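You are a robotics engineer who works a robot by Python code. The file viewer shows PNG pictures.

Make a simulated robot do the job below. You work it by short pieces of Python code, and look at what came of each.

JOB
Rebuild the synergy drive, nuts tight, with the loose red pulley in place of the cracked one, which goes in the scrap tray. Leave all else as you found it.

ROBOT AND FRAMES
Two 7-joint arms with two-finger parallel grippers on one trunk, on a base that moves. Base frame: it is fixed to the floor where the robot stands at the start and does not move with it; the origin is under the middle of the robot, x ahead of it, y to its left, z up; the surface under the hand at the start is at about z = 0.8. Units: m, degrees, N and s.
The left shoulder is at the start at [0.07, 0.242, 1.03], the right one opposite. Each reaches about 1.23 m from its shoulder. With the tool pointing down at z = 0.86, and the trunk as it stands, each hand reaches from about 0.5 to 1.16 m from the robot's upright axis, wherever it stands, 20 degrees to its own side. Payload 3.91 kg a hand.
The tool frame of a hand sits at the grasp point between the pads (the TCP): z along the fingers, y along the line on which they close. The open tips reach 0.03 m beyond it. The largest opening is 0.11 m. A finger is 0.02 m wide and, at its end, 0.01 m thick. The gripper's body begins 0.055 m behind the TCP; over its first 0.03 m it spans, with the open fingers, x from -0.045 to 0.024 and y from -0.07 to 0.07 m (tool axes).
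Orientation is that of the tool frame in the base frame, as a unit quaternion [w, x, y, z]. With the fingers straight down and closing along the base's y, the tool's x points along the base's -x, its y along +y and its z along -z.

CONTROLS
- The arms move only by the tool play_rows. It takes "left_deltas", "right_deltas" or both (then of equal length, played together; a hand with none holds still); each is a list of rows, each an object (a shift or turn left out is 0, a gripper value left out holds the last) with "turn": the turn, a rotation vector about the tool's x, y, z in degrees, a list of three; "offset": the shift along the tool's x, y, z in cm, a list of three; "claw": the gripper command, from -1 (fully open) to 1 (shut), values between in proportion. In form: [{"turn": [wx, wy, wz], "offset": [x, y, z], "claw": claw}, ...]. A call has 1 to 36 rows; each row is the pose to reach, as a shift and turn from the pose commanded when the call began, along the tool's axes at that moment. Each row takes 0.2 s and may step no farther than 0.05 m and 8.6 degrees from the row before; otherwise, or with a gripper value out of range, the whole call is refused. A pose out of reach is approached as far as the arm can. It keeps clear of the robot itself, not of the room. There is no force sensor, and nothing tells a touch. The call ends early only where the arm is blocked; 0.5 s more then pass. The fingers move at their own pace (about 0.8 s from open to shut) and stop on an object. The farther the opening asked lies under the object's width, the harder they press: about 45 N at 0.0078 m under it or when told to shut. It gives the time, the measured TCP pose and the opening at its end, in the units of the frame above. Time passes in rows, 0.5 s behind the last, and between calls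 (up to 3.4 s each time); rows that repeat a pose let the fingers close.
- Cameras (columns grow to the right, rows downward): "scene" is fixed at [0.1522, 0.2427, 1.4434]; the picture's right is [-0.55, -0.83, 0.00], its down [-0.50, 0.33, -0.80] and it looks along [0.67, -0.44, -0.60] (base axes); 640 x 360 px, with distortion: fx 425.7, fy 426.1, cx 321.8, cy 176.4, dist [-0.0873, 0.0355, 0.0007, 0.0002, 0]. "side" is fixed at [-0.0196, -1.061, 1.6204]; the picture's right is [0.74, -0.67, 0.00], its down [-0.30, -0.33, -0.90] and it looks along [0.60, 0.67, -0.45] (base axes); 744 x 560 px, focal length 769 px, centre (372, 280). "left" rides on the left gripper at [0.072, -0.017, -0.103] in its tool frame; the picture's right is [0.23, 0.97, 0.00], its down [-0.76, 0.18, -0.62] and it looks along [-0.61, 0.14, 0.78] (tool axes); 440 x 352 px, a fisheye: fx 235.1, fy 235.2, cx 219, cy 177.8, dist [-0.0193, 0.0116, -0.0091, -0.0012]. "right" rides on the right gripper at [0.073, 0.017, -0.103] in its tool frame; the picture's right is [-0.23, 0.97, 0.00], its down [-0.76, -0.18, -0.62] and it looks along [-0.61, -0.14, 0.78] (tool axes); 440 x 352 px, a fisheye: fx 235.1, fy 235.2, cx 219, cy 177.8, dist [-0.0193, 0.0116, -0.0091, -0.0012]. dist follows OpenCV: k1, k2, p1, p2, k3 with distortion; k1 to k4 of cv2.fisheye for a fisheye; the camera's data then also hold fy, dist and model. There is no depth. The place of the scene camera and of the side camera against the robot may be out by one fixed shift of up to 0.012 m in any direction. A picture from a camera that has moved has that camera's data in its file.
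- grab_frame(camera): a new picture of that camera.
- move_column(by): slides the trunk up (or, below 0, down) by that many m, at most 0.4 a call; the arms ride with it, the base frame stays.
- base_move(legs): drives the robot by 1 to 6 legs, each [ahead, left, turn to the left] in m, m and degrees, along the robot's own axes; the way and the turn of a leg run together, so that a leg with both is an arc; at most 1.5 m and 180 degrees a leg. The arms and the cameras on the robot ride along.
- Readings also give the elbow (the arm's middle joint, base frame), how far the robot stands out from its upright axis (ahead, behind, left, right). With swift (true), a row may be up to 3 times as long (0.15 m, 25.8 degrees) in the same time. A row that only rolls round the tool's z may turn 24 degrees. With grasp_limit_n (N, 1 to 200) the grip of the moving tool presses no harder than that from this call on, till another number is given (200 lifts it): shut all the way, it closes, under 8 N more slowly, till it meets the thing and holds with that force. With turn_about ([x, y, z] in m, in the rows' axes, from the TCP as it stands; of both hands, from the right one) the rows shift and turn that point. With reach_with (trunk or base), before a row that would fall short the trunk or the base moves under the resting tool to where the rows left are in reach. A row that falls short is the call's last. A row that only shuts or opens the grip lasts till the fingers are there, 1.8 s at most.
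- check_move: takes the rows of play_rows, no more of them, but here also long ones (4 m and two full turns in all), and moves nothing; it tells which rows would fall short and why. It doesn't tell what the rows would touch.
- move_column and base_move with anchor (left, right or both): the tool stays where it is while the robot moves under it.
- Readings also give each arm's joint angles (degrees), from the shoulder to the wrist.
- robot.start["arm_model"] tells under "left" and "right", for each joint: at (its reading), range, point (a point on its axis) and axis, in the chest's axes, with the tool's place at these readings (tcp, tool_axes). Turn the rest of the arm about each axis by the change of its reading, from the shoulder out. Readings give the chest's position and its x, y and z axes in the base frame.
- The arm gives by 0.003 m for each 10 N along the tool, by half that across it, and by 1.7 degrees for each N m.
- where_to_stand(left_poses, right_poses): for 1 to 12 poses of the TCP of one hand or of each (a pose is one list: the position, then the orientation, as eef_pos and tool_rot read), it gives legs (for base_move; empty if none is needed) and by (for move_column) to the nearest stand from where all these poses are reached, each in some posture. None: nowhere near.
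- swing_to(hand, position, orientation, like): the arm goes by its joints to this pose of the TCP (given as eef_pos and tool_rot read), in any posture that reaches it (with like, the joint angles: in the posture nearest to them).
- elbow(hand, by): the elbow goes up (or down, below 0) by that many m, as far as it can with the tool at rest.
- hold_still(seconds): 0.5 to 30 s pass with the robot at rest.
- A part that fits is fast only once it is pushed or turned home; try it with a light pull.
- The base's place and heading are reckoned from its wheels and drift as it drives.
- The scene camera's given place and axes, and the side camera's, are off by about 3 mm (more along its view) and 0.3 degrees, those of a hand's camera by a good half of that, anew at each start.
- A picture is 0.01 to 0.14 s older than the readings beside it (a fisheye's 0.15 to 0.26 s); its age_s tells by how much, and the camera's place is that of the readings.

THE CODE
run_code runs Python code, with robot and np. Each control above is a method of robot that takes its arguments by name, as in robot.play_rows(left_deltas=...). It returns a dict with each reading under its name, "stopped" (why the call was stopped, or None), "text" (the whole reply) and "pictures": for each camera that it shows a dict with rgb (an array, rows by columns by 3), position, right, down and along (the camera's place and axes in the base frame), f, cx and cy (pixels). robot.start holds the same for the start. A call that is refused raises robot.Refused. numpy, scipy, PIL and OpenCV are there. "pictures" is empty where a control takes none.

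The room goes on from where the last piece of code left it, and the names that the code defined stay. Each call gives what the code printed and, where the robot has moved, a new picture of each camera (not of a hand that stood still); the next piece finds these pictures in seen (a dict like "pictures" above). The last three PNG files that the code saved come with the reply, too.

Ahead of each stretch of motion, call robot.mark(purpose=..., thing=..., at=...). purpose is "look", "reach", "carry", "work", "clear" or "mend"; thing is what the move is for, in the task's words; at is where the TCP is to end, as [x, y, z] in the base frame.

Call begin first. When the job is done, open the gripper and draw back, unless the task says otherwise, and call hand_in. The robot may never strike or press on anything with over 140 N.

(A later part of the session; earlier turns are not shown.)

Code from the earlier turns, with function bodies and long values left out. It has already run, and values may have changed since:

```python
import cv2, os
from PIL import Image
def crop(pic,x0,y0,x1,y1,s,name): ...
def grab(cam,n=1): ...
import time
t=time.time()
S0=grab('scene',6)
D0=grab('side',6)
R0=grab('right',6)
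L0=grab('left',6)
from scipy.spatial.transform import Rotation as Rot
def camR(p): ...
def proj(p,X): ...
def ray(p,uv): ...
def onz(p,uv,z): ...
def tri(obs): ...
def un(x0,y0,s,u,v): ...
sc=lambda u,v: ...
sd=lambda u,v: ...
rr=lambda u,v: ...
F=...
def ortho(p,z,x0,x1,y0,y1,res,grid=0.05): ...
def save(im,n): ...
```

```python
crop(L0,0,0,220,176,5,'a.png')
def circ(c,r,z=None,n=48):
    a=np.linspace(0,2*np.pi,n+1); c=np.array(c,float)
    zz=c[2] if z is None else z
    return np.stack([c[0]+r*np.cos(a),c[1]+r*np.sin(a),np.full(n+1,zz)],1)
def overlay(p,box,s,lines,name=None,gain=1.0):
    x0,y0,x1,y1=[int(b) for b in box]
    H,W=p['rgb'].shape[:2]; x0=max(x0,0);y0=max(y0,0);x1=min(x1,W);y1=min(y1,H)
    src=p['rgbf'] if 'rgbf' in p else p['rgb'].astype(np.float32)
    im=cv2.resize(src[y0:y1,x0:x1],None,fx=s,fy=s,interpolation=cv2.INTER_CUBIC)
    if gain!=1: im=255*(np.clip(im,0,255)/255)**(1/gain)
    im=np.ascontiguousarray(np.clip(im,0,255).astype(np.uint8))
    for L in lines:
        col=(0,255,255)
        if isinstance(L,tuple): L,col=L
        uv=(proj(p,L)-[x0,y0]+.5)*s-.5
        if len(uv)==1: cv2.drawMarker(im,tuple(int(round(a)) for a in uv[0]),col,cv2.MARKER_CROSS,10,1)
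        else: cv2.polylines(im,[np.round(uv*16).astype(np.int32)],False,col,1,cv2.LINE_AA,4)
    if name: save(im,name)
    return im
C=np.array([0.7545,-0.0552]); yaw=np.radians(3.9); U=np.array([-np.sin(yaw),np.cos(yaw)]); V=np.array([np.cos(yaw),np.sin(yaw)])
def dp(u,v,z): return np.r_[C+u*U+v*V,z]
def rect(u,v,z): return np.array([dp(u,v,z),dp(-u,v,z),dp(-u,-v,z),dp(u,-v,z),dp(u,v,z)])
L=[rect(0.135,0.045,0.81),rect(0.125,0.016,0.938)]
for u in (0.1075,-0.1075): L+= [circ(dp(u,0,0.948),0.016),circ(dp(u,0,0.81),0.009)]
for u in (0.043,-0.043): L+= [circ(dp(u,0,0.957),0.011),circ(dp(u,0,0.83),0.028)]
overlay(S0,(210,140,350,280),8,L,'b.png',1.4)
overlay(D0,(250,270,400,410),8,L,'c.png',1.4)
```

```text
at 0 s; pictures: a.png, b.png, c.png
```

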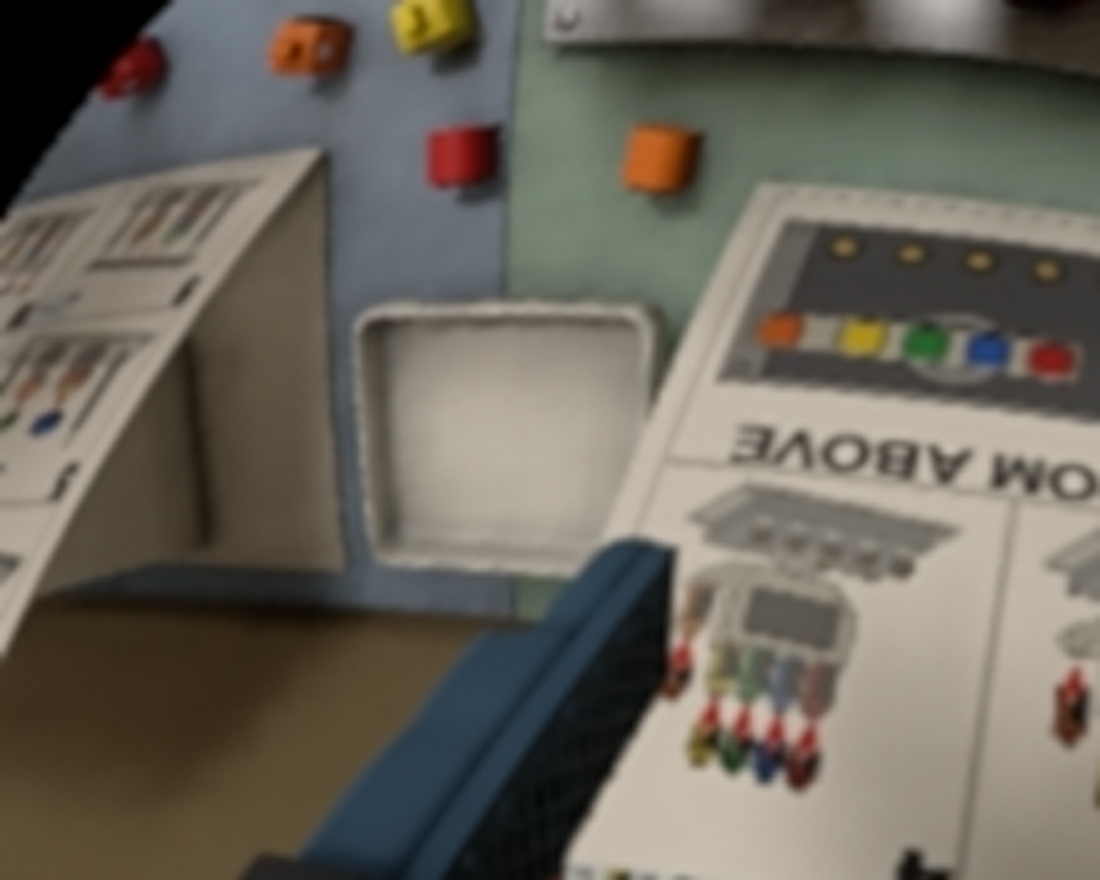

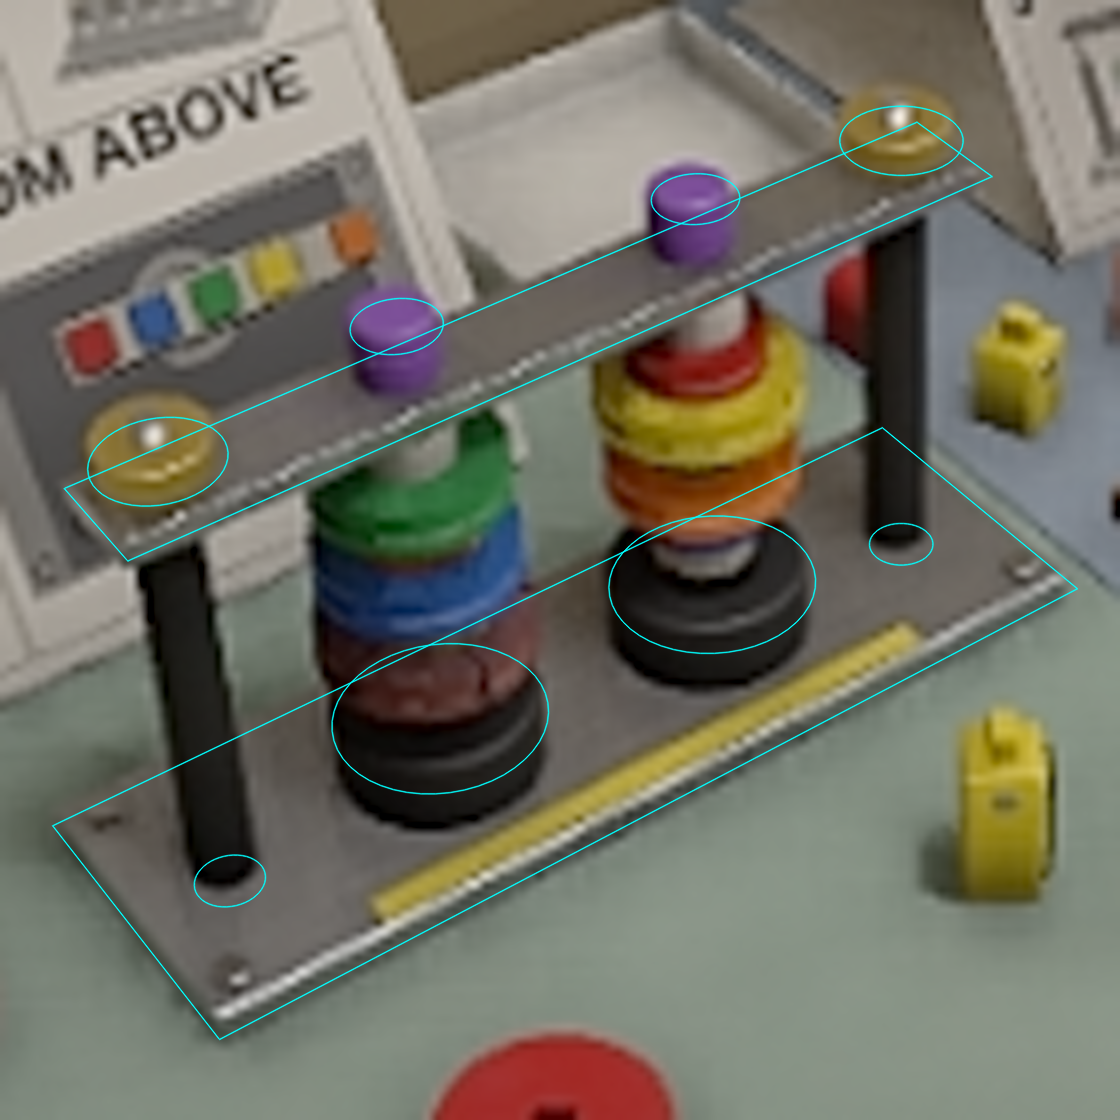

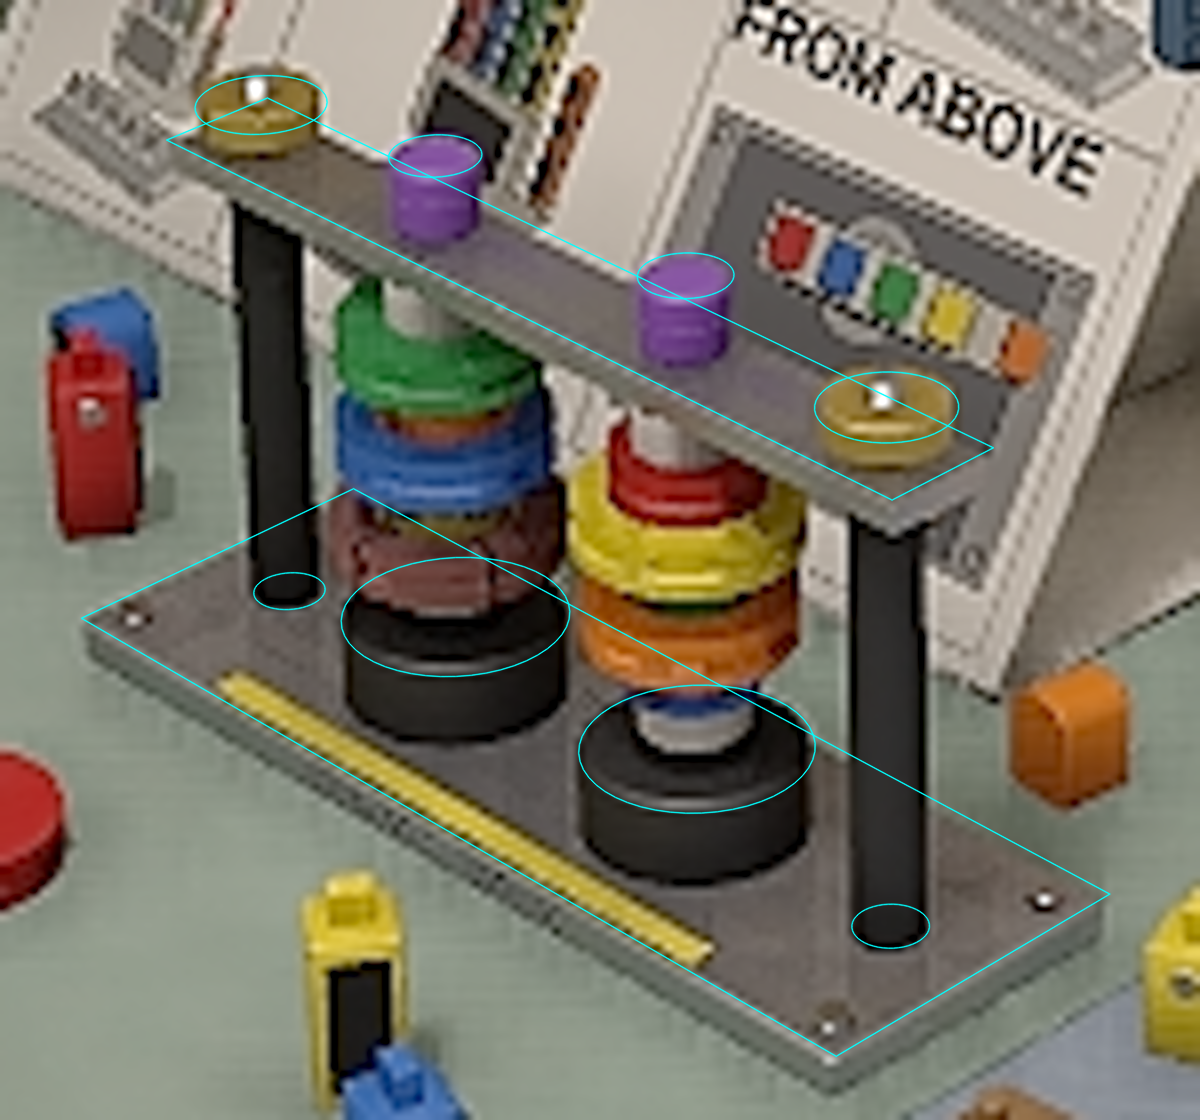

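```python
import pickle
R00=np.diag([-1.,1.,-1.])
def Rq(q):  # q=[x,y,z,az,tilt,spin,width]
    return Rot.from_euler('z',q[3],degrees=True).as_matrix()@Rot.from_euler('y',-q[4],degrees=True).as_matrix()@R00@Rot.from_euler('z',-q[5],degrees=True).as_matrix()
def quatR(w): return Rot.from_quat([w[1],w[2],w[3],w[0]]).as_matrix()
def Rquat(R): x=Rot.from_matrix(R).as_quat(); return [x[3],x[0],x[1],x[2]]
CMD={h:np.r_[robot.start[h+'_eef_pos'],0,0,0,0.11] for h in ('left','right')}
LOG=[]; last=robot.start
def mkrows(h,qs,q0=None):
    q0=CMD[h] if q0 is None else q0
    R0=Rq(q0); rows=[]; prev=np.zeros(3)
    for q in qs:
        rv=Rot.from_matrix(R0.T@Rq(q)).as_rotvec(); n=np.linalg.norm(rv)
        if n>1e-9:
            alt=rv*(n-2*np.pi)/n
            if np.linalg.norm(alt-prev)<np.linalg.norm(rv-prev) and n>0.05: rv=alt
        prev=rv
        rows.append({'turn':[float(a) for a in np.round(np.degrees(rv),4)],'offset':[float(a) for a in np.round(100*R0.T@(q[:3]-q0[:3]),4)],'claw':float(np.clip(1-2*q[6]/0.11,-1,1))})
    return rows
def plan(q0,wps,v=0.035,w=8.0,blend=0.02,vend=None,acc=0.45):
    """waypoints -> rows; corners rounded; speed v m/row (scalar or per leg)"""
    Q=[np.array(q0,float)]+[np.array(a,float) for a in wps]; n=len(Q)-1
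    vs=list(v) if hasattr(v,'__len__') else [v]*n
    pts=[];vv=[]
    Ls=[np.linalg.norm(Q[i+1][:3]-Q[i][:3]) for i in range(n)]
    bl=list(blend) if hasattr(blend,'__len__') else [blend]*(n-1)
    cur=Q[0]
    for i in range(n):
        if i<n-1 and min(Ls[i],Ls[i+1])>1e-5 and bl[i]>0:
            a=Q[i+1]+(Q[i]-Q[i+1])*min(bl[i]/Ls[i],0.5); b=Q[i+1]+(Q[i+2]-Q[i+1])*min(bl[i]/Ls[i+1],0.5)
        else: a=b=Q[i+1]
        for t in np.linspace(0,1,120,endpoint=False): pts.append(cur+(a-cur)*t); vv.append(vs[i])
        if a is not b:
            for t in np.linspace(0,1,40,endpoint=False): pts.append((1-t)**2*a+2*t*(1-t)*Q[i+1]+t*t*b); vv.append(vs[i]*(1-t)+vs[i+1]*t)
        cur=b
    pts.append(Q[-1]);vv.append(vs[-1]);pts=np.array(pts);vv=np.array(vv)
    Rs=Rot.from_matrix(np.array([Rq(p) for p in pts])); da=np.degrees((Rs[:-1].inv()*Rs[1:]).magnitude()); ds=np.linalg.norm(np.diff(pts[:,:3],axis=0),axis=1)
    vm=max(vs); dl=np.maximum(np.maximum(ds/vm,da/w),1e-9)   # nominal length in rows
    cap=dl/np.maximum(np.maximum(ds/vv[:-1],da/w),1e-9)
    sp=np.r_[0,np.minimum(cap[:-1],cap[1:]),0]
    for i in range(1,len(sp)): sp[i]=min(sp[i],np.sqrt(sp[i-1]**2+2*acc*dl[i-1]))
    for i in range(len(sp)-2,-1,-1): sp[i]=min(sp[i],np.sqrt(sp[i+1]**2+2*acc*dl[i]))
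    T=np.r_[0,np.cumsum(2*dl/np.maximum(sp[:-1]+sp[1:],1e-6))]
    N=max(int(np.ceil(T[-1])),1); ts=np.arange(1,N+1)*T[-1]/N
    return [np.array([np.interp(t,T,pts[:,k]) for k in range(7)]) for t in ts]
def state(h,r=None):
    r=last if r is None else r
    p=np.array(r[h+'_eef_pos']);R=quatR(r[h+'_tool_rot']);q=CMD[h]
    e=np.degrees(Rot.from_matrix(R@Rq(q).T).as_rotvec())
    print(h,'t=%.1f'%r['time'],'pos',p,'err mm',np.round((p-q[:3])*1000,1),'rot err(base)',np.round(e,2),'w',r[h+'_gripper_width'],'j',r[h+'_joint angles'],'stop:',r['stopped'])
def play(left=None,right=None,quiet=False,**kw):
    global last
    seq={h:list(s) for h,s in (('left',left),('right',right)) if s is not None}
    N=max(len(s) for s in seq.values())
    for h in seq: seq[h]+= [seq[h][-1]]*(N-len(seq[h]))
    k=int(np.ceil(N/36)); sz=int(np.ceil(N/k))
    for i in range(0,N,sz):
        args={h+'_deltas':mkrows(h,seq[h][i:i+sz]) for h in seq}
        r=robot.play_rows(**args,**kw); last=r
        for h in seq: CMD[h]=np.array(seq[h][i:i+sz][-1],float)
        LOG.append({'cmd':{h:CMD[h].copy() for h in CMD},'r':{a:b for a,b in r.items() if a!='pictures'}})
        if r['stopped'] or 'short' in r['text']:
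            print(r['text']); 
            for h in seq: state(h)
            raise RuntimeError('stopped')
    if not quiet:
        for h in seq: state(h)
    return r
def chk(h,qs,q0=None):
    qs=list(qs)
    if len(qs)>36: qs=[qs[i] for i in np.round(np.linspace(0,len(qs)-1,36)).astype(int)]
    r=robot.check_move(**{h+'_deltas':mkrows(h,qs,q0)}); print(r['text'] if isinstance(r,dict) and 'text' in r else r); return r
def Q(h,**k):
    q=CMD[h].copy()
    for i,n in enumerate(['x','y','z','az','tilt','spin','w']):
        if n in k: q[i]=k[n]
        if 'd'+n in k: q[i]+=k['d'+n]
    if 'p' in k: q[:len(k['p'])]=k['p']
    return q
PICS={}
def snap(name,cams,n=4):
    out={}
    for c in cams:
        p=grab(c,n); p['cam']=c
        for h in ('left','right'):
            p[h+'_p']=np.array(last[h+'_eef_pos']);p[h+'_R']=quatR(last[h+'_tool_rot']);p[h+'_cmd']=CMD[h].copy();p[h+'_w']=last[h+'_gripper_width']
        out[c]=p
    PICS[name]=out; return out
_=snap('start',['scene','side','left','right'],6)
pl=plan(CMD['left'],[[0.747,0.052,1.06,0,0,-32,0.06],[0.747,0.052,1.005,0,0,-40,0.055]],blend=0.04)
print(len(pl)); r=chk('left',pl); print({a:b for a,b in r.items() if a not in('pictures','text')})
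```

```text
8
every row is in reach
{'stopped': None, 'every row is in reach': ''}
at 0 s; pictures: scene, side
```

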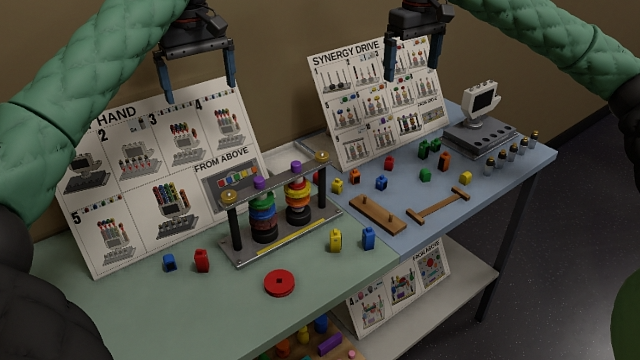

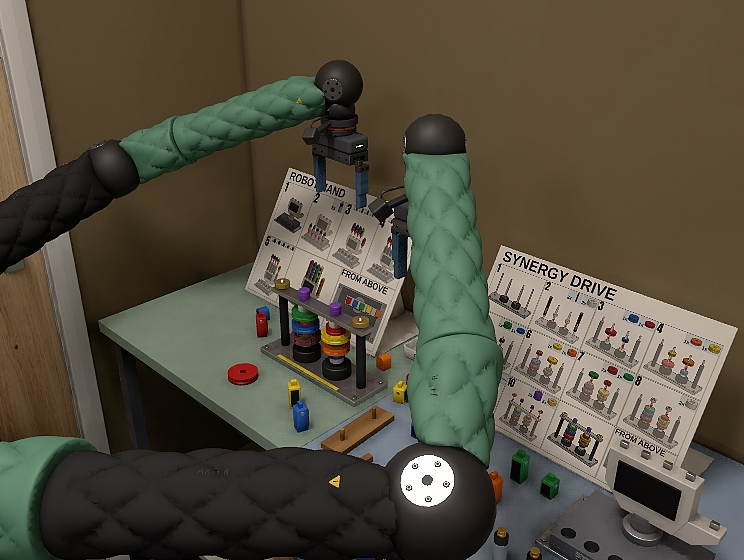

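```python
robot.mark(purpose='reach',thing='left nut of the synergy drive',at=[0.747,0.052,0.971])
play(left=pl)
s=snap('hovL',['left','scene','side'])
def model():
    L=[rect(0.135,0.045,0.81),rect(0.125,0.016,0.938)]
    for u in (0.1075,-0.1075): L+= [circ(dp(u,0,0.948),0.016),circ(dp(u,0,0.81),0.009)]
    for u in (0.043,-0.043): L+= [circ(dp(u,0,0.957),0.011),circ(dp(u,0,0.83),0.028)]
    return L
def tips(p,h):
    R=p[h+'_R'];t=p[h+'_p'];w=p[h+'_w'];L=[]
    for sg in (1,-1):
        a=np.array([[.01,sg*w/2,.03],[.01,sg*(w/2+.01),.03],[-.01,sg*(w/2+.01),.03],[-.01,sg*w/2,.03],[.01,sg*w/2,.03],[.01,sg*w/2,0]])
        L.append((a@R.T+t,(255,0,255)))
    return L
overlay(s['left'],(60,0,400,260),3.5,model()+tips(s['left'],'left'),'a.png',1.3)
overlay(s['scene'],(180,100,300,230),8,model()+tips(s['scene'],'left'),'b.png',1.4)
overlay(s['side'],(230,200,370,330),8,model()+tips(s['side'],'left'),'c.png',1.4)
```

```text
time: 1.4
left_eef_pos: [0.8254, 0.0397, 1.0994]
left_tool_rot: [0.001, 0.115, 0.993, 0.004]
left_gripper_width: 0.066
left_joint angles: [105.3, 26.5, -83.3, 85.9, -77.9, 104.2, -131.6]
left_elbow: [0.5515, 0.4517, 1.1697]
right_eef_pos: [0.7274, -0.3536, 1.1287]
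right_tool_rot: [-0.001, -0.001, 1.0, 0.001]
right_gripper_width: 0.1101
right_joint angles: [100.6, 55.3, -71.1, 101.4, -78.1, 115.4, -130.3]
right_elbow: [0.4002, -0.6675, 1.1032]
left joints allow a turn about the tool's z of: [40.0, -330.0]
trunk travel left (down, up): [-0.476, 0.464]
robot x, y, heading: [0.0004, 0.0029, 0.2]
stands out: [0.885, 0.27, 0.533, 0.764]
chest position: [0.0117, -0.003, 1.0311]
chest axes: [[0.9999, 0.0002, -0.0106], [-0.0001, 1.0, 0.0037], [0.0106, -0.0037, 0.9999]]
stopped in row 5 (left hand): the arm was blocked; the commanded pose is now the measured one
left t=1.4 pos [0.8254 0.0397 1.0994] err mm [ 78.4 -12.3  94.4] rot err(base) [ 0.4  -0.27 26.79] w 0.066 j [105.3, 26.5, -83.3, 85.9, -77.9, 104.2, -131.6] stop: stopped in row 5 (left hand): the arm was blocked; the commanded pose is now the measured one
Traceback (most recent call last):
  File "code7", line 3, in <module>
    play(left=pl)
    ~~~~^^^^^^^^^
  File "code6", line 66, in play
    raise RuntimeError('stopped')
RuntimeError: stopped
at 1 s; pictures: scene, left, side
```

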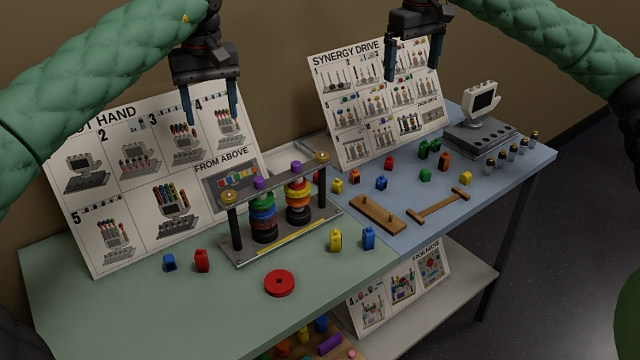

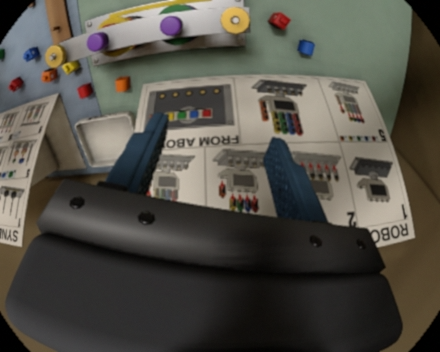

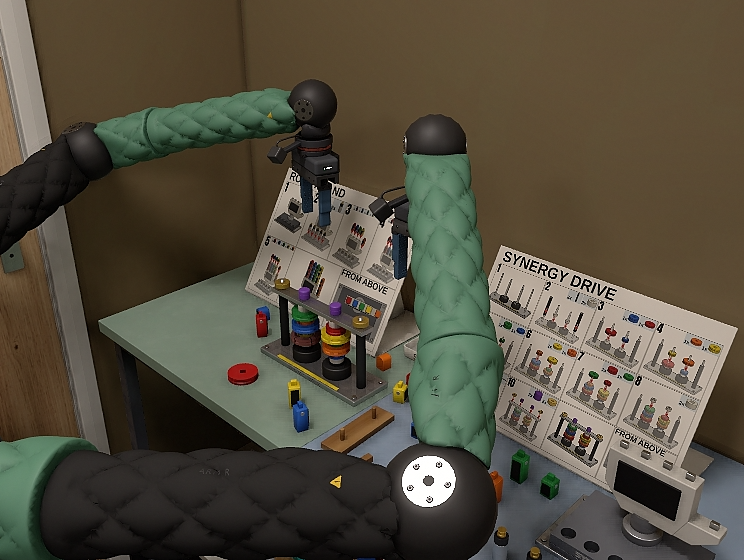

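```python
def resync(h):
    p=np.array(last[h+'_eef_pos']);R=quatR(last[h+'_tool_rot']);return p,R
s=snap('blk',['left','scene','side'])
D=s['side']
crop(D,0,0,372,460,2.5,'a.png')
for uv in [(240,10),(243,100),(246,240)]:
    d=ray(D,uv)[0];o=D['position']
    print(uv,[o+d*(x-o[0])/d[0] for x in (1.02,1.06,1.1)])
print('table FL',onz(D,(99,320),0.8),'back',onz(D,(250,263),0.8))
print(onz(s['scene'],[(17,246),(35,330)],0.8))
print(proj(D,[last['left_elbow']]))
```

```text
(240, 10) [array([1.02  , 0.5558, 1.3837]), array([1.06  , 0.618 , 1.3746]), array([1.1   , 0.6802, 1.3655])]
(243, 100) [array([1.02  , 0.5718, 1.1698]), array([1.06  , 0.6346, 1.1525]), array([1.1   , 0.6975, 1.1351])]
(246, 240) [array([1.02  , 0.6094, 0.7793]), array([1.06  , 0.6736, 0.7469]), array([1.1   , 0.7379, 0.7145])]
table FL [0.514  0.4157 0.8   ] back [0.9209 0.4399 0.8   ]
[[1.0256 0.4479 0.8   ]
 [0.7749 0.4334 0.8   ]]
[[ 80.0321 147.2329]]
at 1 s; pictures: a.png
```

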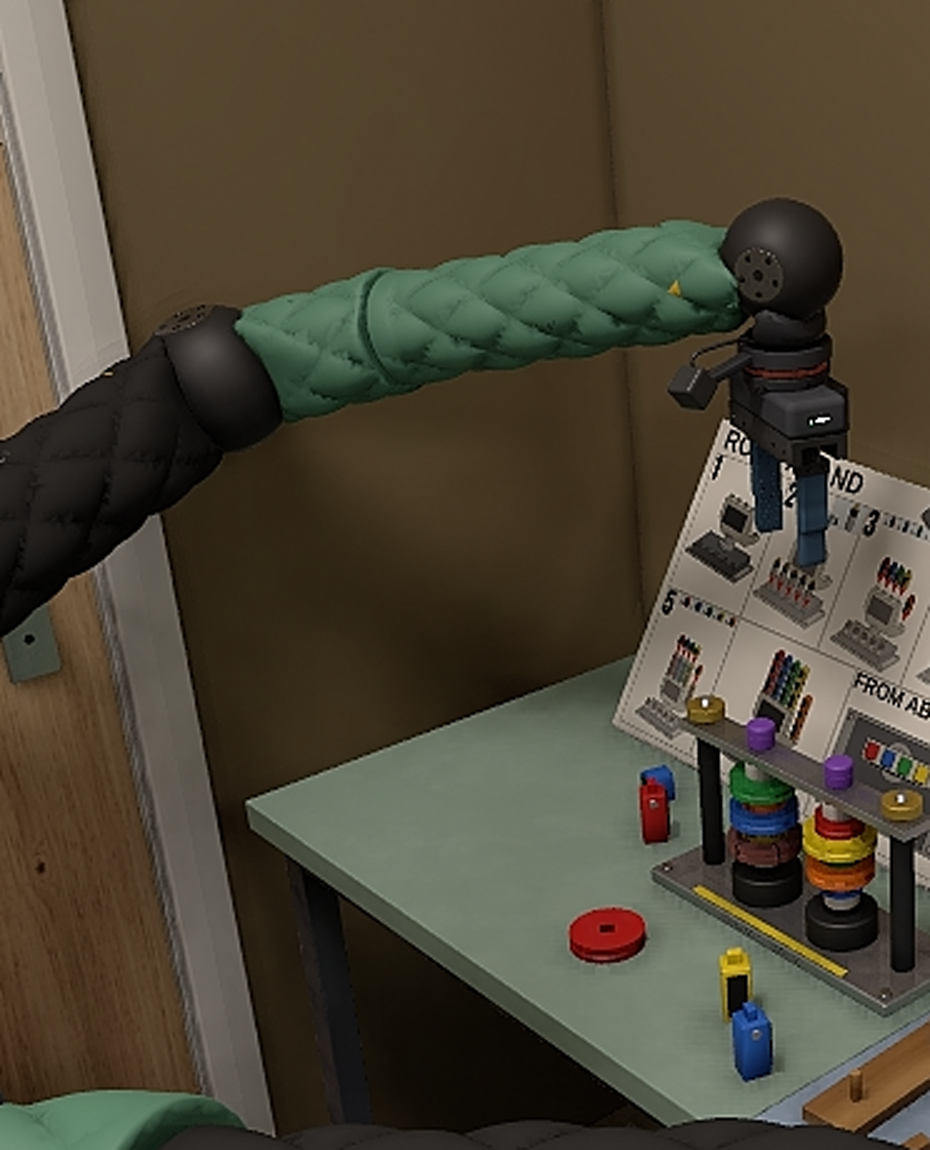

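```python
CMDR={}
def mkrows(h,qs,q0=None):
    R0=Rq(q0) if q0 is not None else (CMDR[h][1] if h in CMDR and np.allclose(CMDR[h][0],CMD[h]) else Rq(CMD[h]))
    q0=CMD[h] if q0 is None else q0
    rows=[]; prev=np.zeros(3)
    for q in qs:
        rv=Rot.from_matrix(R0.T@Rq(q)).as_rotvec(); n=np.linalg.norm(rv)
        if n>1e-9:
            alt=rv*(n-2*np.pi)/n
            if np.linalg.norm(alt-prev)<np.linalg.norm(rv-prev) and n>0.05: rv=alt
        prev=rv
        rows.append({'turn':[float(a) for a in np.round(np.degrees(rv),4)],'offset':[float(a) for a in np.round(100*R0.T@(q[:3]-q0[:3]),4)],'claw':float(np.clip(1-2*q[6]/0.11,-1,1))})
    return rows
def resync(h,az=None,tilt=None,spin0=None,w=None):
    p=np.array(last[h+'_eef_pos']);R=quatR(last[h+'_tool_rot']);q=CMD[h].copy();q[:3]=p
    if az is not None:q[3]=az
    if tilt is not None:q[4]=tilt
    if spin0 is not None:q[5]=spin0
    if w is not None:q[6]=w
    for i in range(3):
        e=Rot.from_matrix(Rq(q).T@R).as_rotvec(); q[5]-=np.degrees(e[2])
    CMD[h]=q;CMDR[h]=(q.copy(),R); return q
robot.mark(purpose='mend',thing='room for the left elbow beside the wall, on the way to the left nut',at=[0.76,-0.07,1.10])
r=robot.base_move(legs=[[-0.07,-0.38,20]]); last=r
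print(r['text'])
print(resync('left',spin0=0,w=0.066),resync('right',spin0=20))
for k,v in r['pictures'].items(): print(k,v['position'],v['along'])
```

```text
time: 4.3
left_eef_pos: [0.7562, -0.0613, 1.0994]
left_tool_rot: [0.001, -0.066, 0.998, 0.004]
left_gripper_width: 0.066
left_joint angles: [105.2, 26.5, -83.2, 85.8, -77.9, 104.3, -131.6]
left_elbow: [0.3566, 0.2233, 1.1692]
right_eef_pos: [0.8024, -0.4649, 1.1302]
right_tool_rot: [-0.001, -0.179, 0.984, -0.001]
right_gripper_width: 0.1101
right_joint angles: [100.6, 55.3, -71.1, 101.3, -78.1, 115.4, -130.3]
right_elbow: [0.6051, -0.8757, 1.1032]
trunk travel left (down, up): [-0.476, 0.464]
robot x, y, heading: [-0.0044, -0.3903, 20.7]
stands out: [0.885, 0.27, 0.536, 0.761]
chest position: [0.009, -0.3902, 1.0296]
chest axes: [[0.9361, 0.3517, -0.0104], [-0.3517, 0.9361, 0.0014], [0.0102, 0.0024, 0.9999]]
[ 0.7562 -0.0613  1.0994  0.      0.      7.5672  0.066 ] [ 0.8024 -0.4649  1.1302  0.      0.     20.6199  0.11  ]
at 4 s; pictures: scene, right, left, side
```

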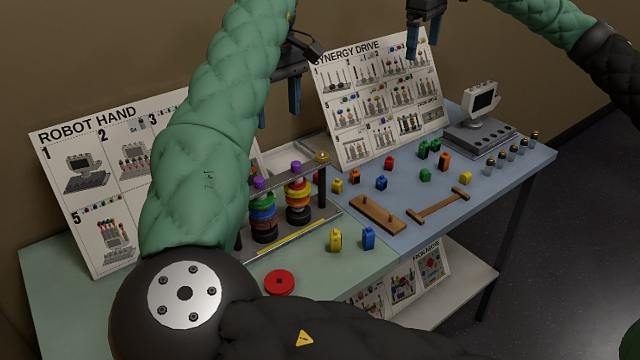

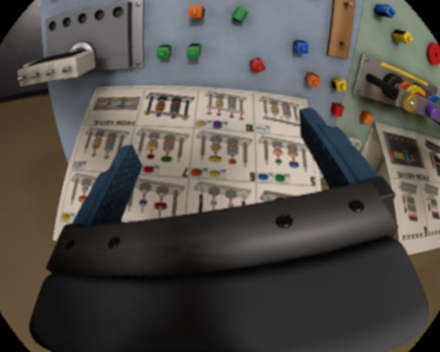

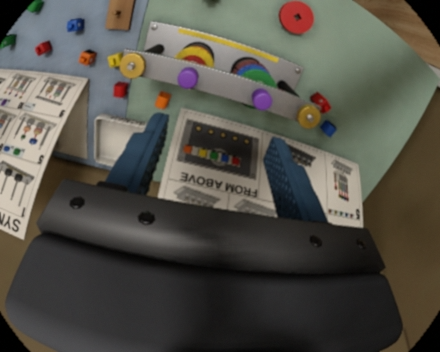

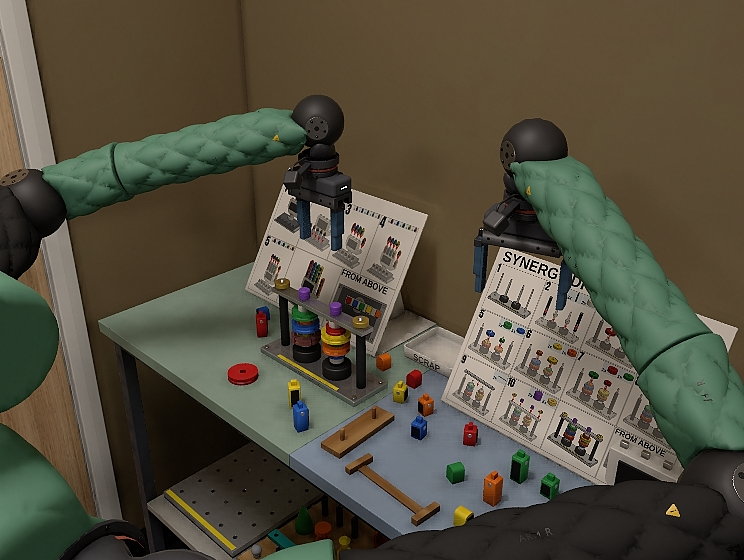

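```python
def model():
    L=[rect(0.135,0.045,0.81),rect(0.125,0.016,0.938)]
    for u in (0.1075,-0.1075): L+= [circ(dp(u,0,0.948),0.016),circ(dp(u,0,0.81),0.009)]
    for u in (0.043,-0.043): L+= [circ(dp(u,0,0.957),0.011),circ(dp(u,0,0.83),0.028)]
    return L
def tips(p,h):
    R=p[h+'_R'];t=p[h+'_p'];w=p[h+'_w'];L=[]
    for sg in (1,-1):
        a=np.array([[.01,sg*w/2,.03],[.01,sg*(w/2+.01),.03],[-.01,sg*(w/2+.01),.03],[-.01,sg*w/2,.03],[.01,sg*w/2,.03],[.01,sg*w/2,0]])
        L.append((a@R.T+t,(255,0,255)))
    return L
s=snap('moved',['left','right','scene','side'])
overlay(s['left'],(100,0,350,170),5,model()+tips(s['left'],'left'),'a.png',1.3)
overlay(PICS['blk']['left'],(30,0,290,170),5,model()+tips(PICS['blk']['left'],'left'),'b.png',1.3)
overlay(s['side'],(270,160,600,330),4,model()+tips(s['side'],'left')+tips(s['side'],'right'),'c.png',1.4)
```

```text
at 4 s; pictures: a.png, b.png, c.png
```

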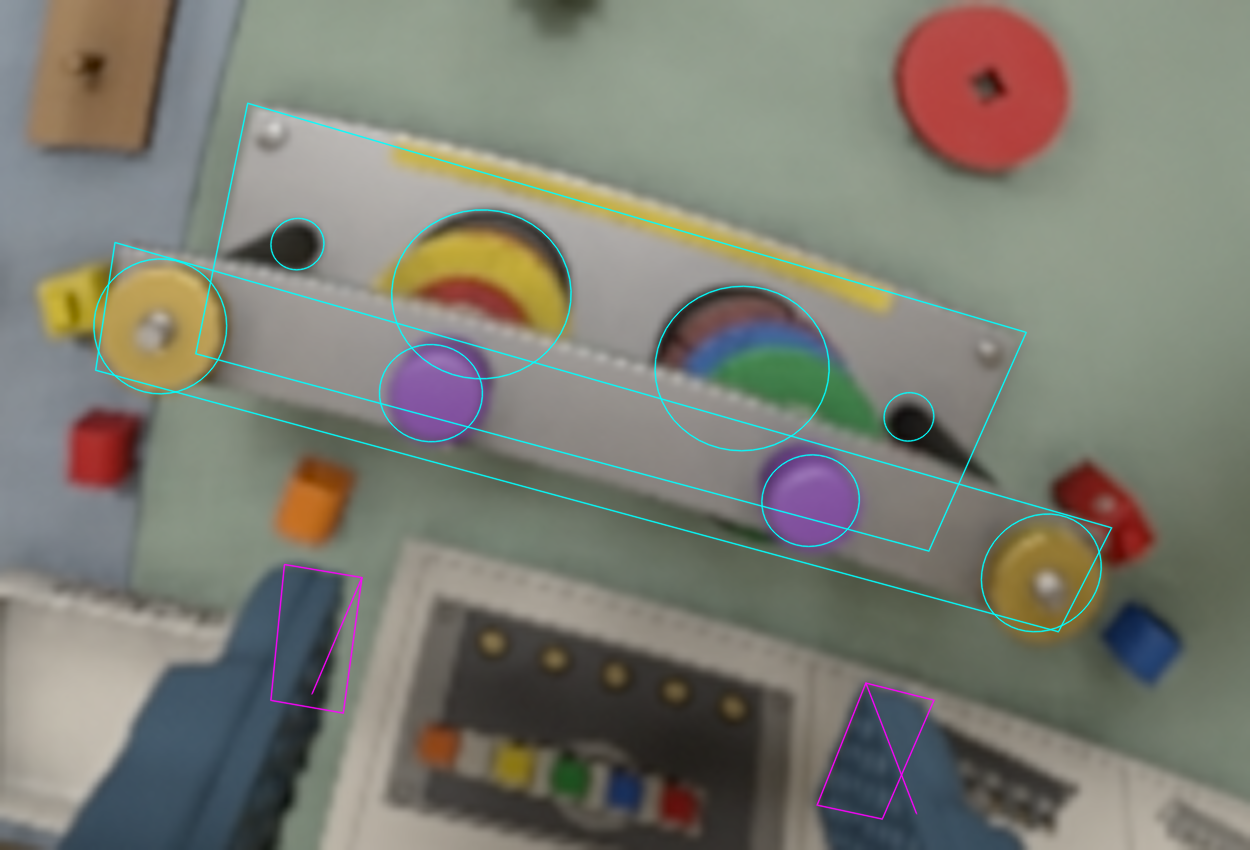

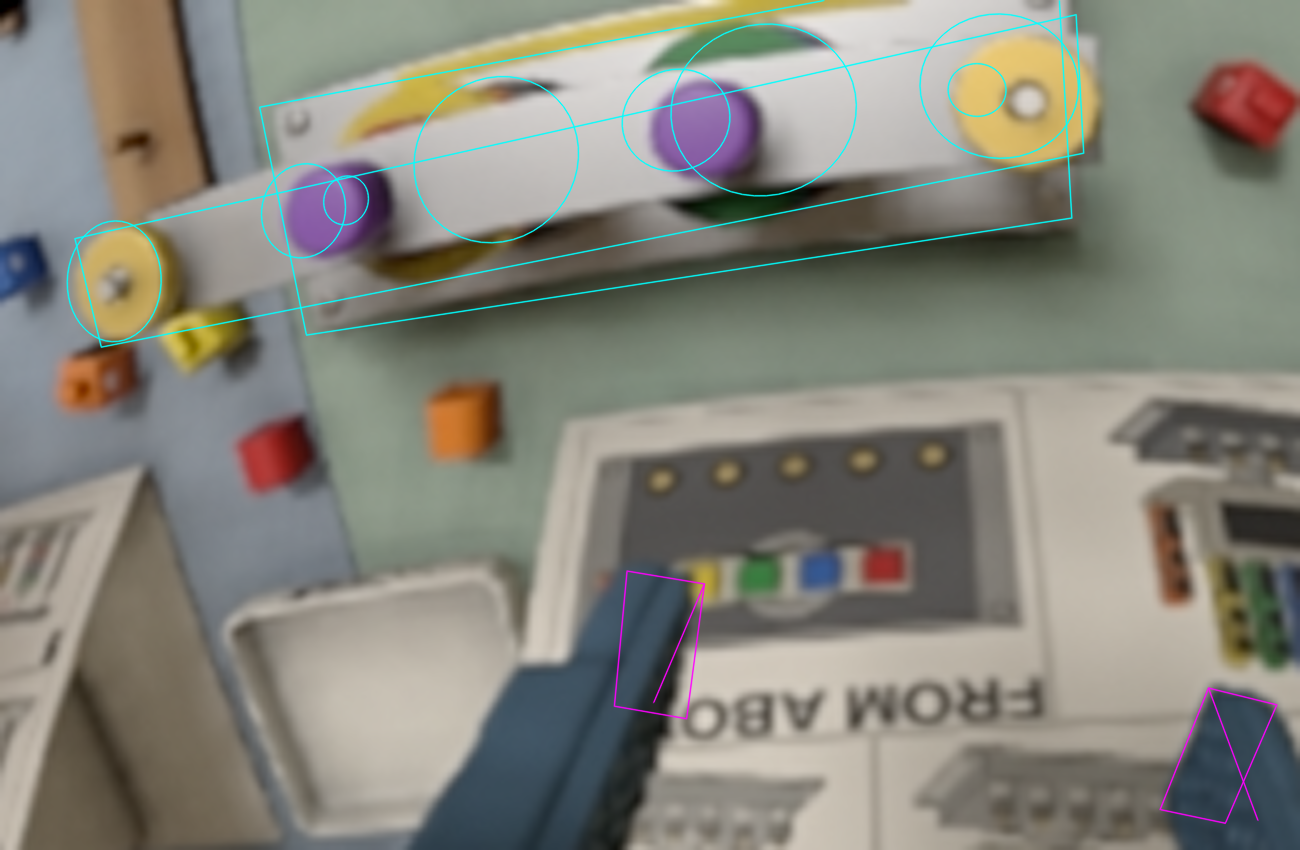

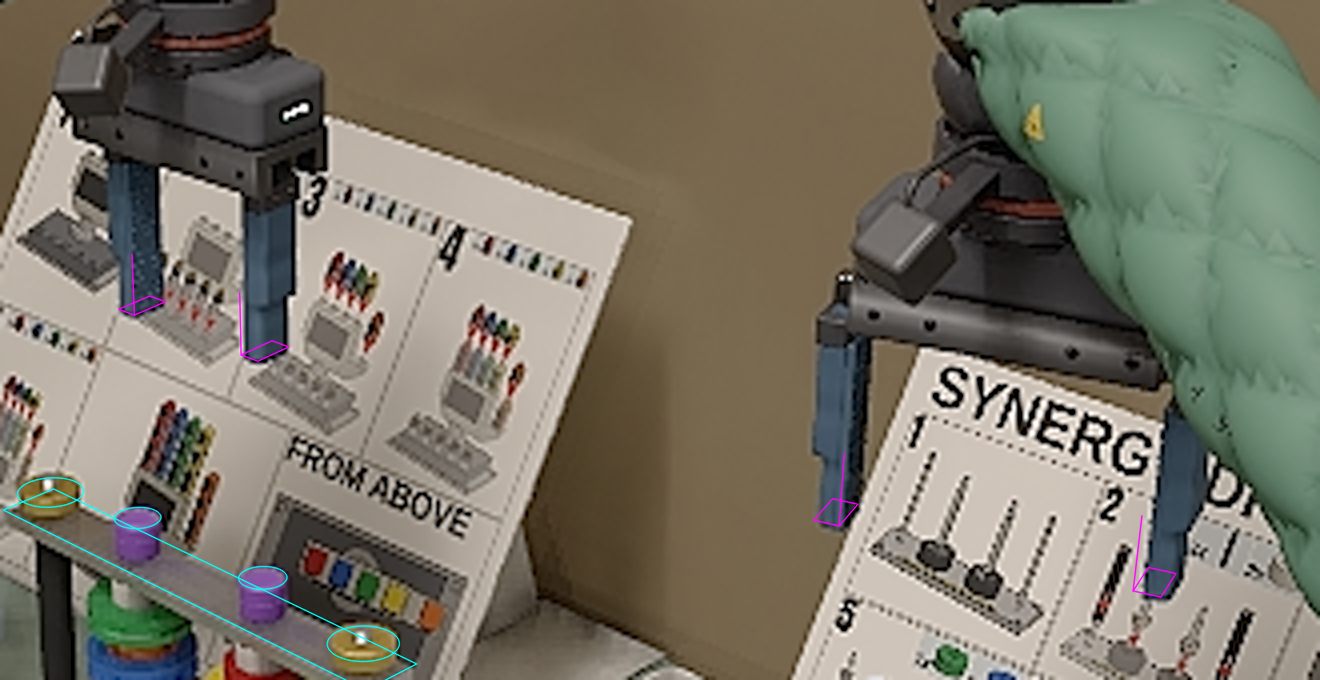

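```python
AM=robot.start['arm_model']
def chestT(r):
    A=np.array(r['chest axes']); u,s_,vt=np.linalg.svd(A); return np.array(r['chest position']),(u@vt)
def fk(h,j,ch):
    m=AM[h];R=np.eye(3);t=np.zeros(3);pts=[];axs=[]
    for i in range(7):
        a=np.array(m['axis'][i]);a=a/np.linalg.norm(a);p=np.array(m['point'][i])
        pts.append(R@p+t);axs.append(R@a)
        Ri=Rot.from_rotvec(a*np.radians(j[i]-m['at'][i])).as_matrix(); t=R@(p-Ri@p)+t;R=R@Ri
    tcp=R@np.array(m['tcp'])+t; TR=R@np.array(m['tool_axes']).T
    c,A=ch
    return A@tcp+c,A@TR,np.array(pts)@A.T+c,np.array(axs)@A.T
for r_ in (robot.start,LOG[0]['r'],last):
    for tr in (0,1):
        c,A=chestT(r_); ch=(c,A.T if tr else A)
        p,R,pts,_=fk('left',r_['left_joint angles'],ch); print(tr,p-r_['left_eef_pos'],pts[3]-r_['left_elbow'],np.degrees(Rot.from_matrix(R@quatR(r_['left_tool_rot']).T).as_rotvec()))
```

```text
0 [-0.0153  0.0023  0.0273] [-0.0018 -0.0003  0.01  ] [-0.3688 -1.7659  0.0029]
1 [-0.0128  0.0018  0.0093] [ 0.0006 -0.0008 -0.0001] [-0.0937 -0.5511  0.0026]
0 [-0.0129  0.0047  0.0263] [-0.0021 -0.0006  0.0071] [-0.3674 -1.8884  0.0026]
1 [-0.0111  0.0043  0.0096] [ 0.0007 -0.0015 -0.001 ] [ 0.0569 -0.6737  0.0167]
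0 [ 0.0197 -0.5663  0.0245] [ 0.3154 -0.3783  0.0078] [ -0.0092  -1.7128 -41.2873]
1 [-0.0121 -0.0019  0.0079] [-0.0008  0.0012 -0.0037] [ 0.1109 -0.4872 -0.105 ]
at 4 s; pictures: none, as the robot has not moved
```

```python
def chestT(r):
    A=np.array(r['chest axes']).T; u,s_,vt=np.linalg.svd(A); return np.array(r['chest position']),(u@vt)
def sim(h,qs,r=None,j0=None,W=None):
    r=last if r is None else r
    ch=chestT(r); j=np.array(r[h+'_joint angles'],float)
    p,R,_,_=fk(h,j,ch); off=np.array(r[h+'_eef_pos'])-p
    if j0 is not None: j=np.array(j0,float)
    W=np.ones(7) if W is None else np.array(W)
    out=[]
    for q in qs:
        for it in range(30):
            p,R,pts,ax=fk(h,j,ch)
            e=np.r_[q[:3]-off-p,Rot.from_matrix(Rq(q)@R.T).as_rotvec()]
            if np.linalg.norm(e)<1e-4:break
            J=np.r_[np.cross(ax,p-pts).T,ax.T]*W
            d=W*np.linalg.solve(J.T@J+1e-6*np.eye(7),J.T@e); m=np.abs(d).max()
            j=j+np.degrees(d*min(1,0.05/m))
        out.append((j.copy(),pts[3].copy()))
    return out
def pred(h,qs,every=None):
    o=sim(h,qs); J=np.array([a for a,b in o]);E=np.array([b for a,b in o])
    print('rows',len(qs),'end j',np.round(J[-1]),'j7 range',np.round([J[:,6].min(),J[:,6].max()]),'j6 max',np.round(J[:,5].max()),'elbow end',np.round(E[-1],3),'elbow ymax %.3f'%E[:,1].max(),'zmin %.3f'%E[:,2].min())
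    return o
q0=np.r_[robot.start['left_eef_pos'],0,0,0,.11];q1=np.r_[LOG[0]['r']['left_eef_pos'],0,0,-13.2,.066]
o=sim('left',plan(q0,[q1]),r=robot.start);print(o[-1],LOG[0]['r']['left_joint angles'],LOG[0]['r']['left_elbow'])
pl=plan(CMD['left'],[[0.749,0.053,1.05,0,0,-8,0.058],[0.749,0.053,1.005,0,0,-12,0.055]],blend=0.04)
_=pred('left',pl)
```

```text
(array([  98.4477,   24.8618,  -72.892 ,   85.3013,  -83.5848,  111.082 , -130.4137]), array([0.5675, 0.4375, 1.1152])) [105.3, 26.5, -83.3, 85.9, -77.9, 104.2, -131.6] [0.5515, 0.4517, 1.1697]
rows 7 end j [  99.   35.  -85.   88.  -83.  101. -159.] j7 range [-159. -133.] j6 max 104.0 elbow end [0.306 0.285 1.105] elbow ymax 0.285 zmin 1.105
at 4 s; pictures: none, as the robot has not moved
```

```python
def state(h,r=None):
    r=last if r is None else r
    p=np.array(r[h+'_eef_pos']);R=quatR(r[h+'_tool_rot']);q=CMD[h]
    e=np.degrees(Rot.from_matrix(R@Rq(q).T).as_rotvec())
    print(h,'t=%.1f'%r['time'],'pos',p,'err mm',np.round((p-q[:3])*1000,1),'rot err',np.round(e,2),'w',r[h+'_gripper_width'],'\n   j',r[h+'_joint angles'],'elbow',r[h+'_elbow'],'base',r['robot x, y, heading'],'chest',r['chest position'],[ (k,v) for k,v in r.items() if 'allow' in k],'stop:',r['stopped'])
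robot.mark(purpose='reach',thing='left nut of the synergy drive',at=[0.749,0.053,0.971])
play(left=pl)
s=snap('hovL',['left','scene','side'])
overlay(s['left'],(60,0,400,260),3.5,model()+tips(s['left'],'left'),'a.png',1.3)
overlay(s['side'],(230,200,370,330),8,model()+tips(s['side'],'left'),'c.png',1.4)
```

```text
left t=6.9 pos [0.7469 0.0516 1.0075] err mm [-2.1 -1.4  2.5] rot err [0.58 0.05 0.07] w 0.055 
   j [100.6, 35.4, -86.5, 88.1, -82.4, 99.8, -159.1] elbow [0.304, 0.2849, 1.119] base [-0.0045, -0.3899, 20.7] chest [0.0083, -0.3893, 1.0285] [("left joints allow a turn about the tool's z of", [10.0, -350.0])] stop: None
at 7 s; pictures: scene, left, side, a.png, c.png
```

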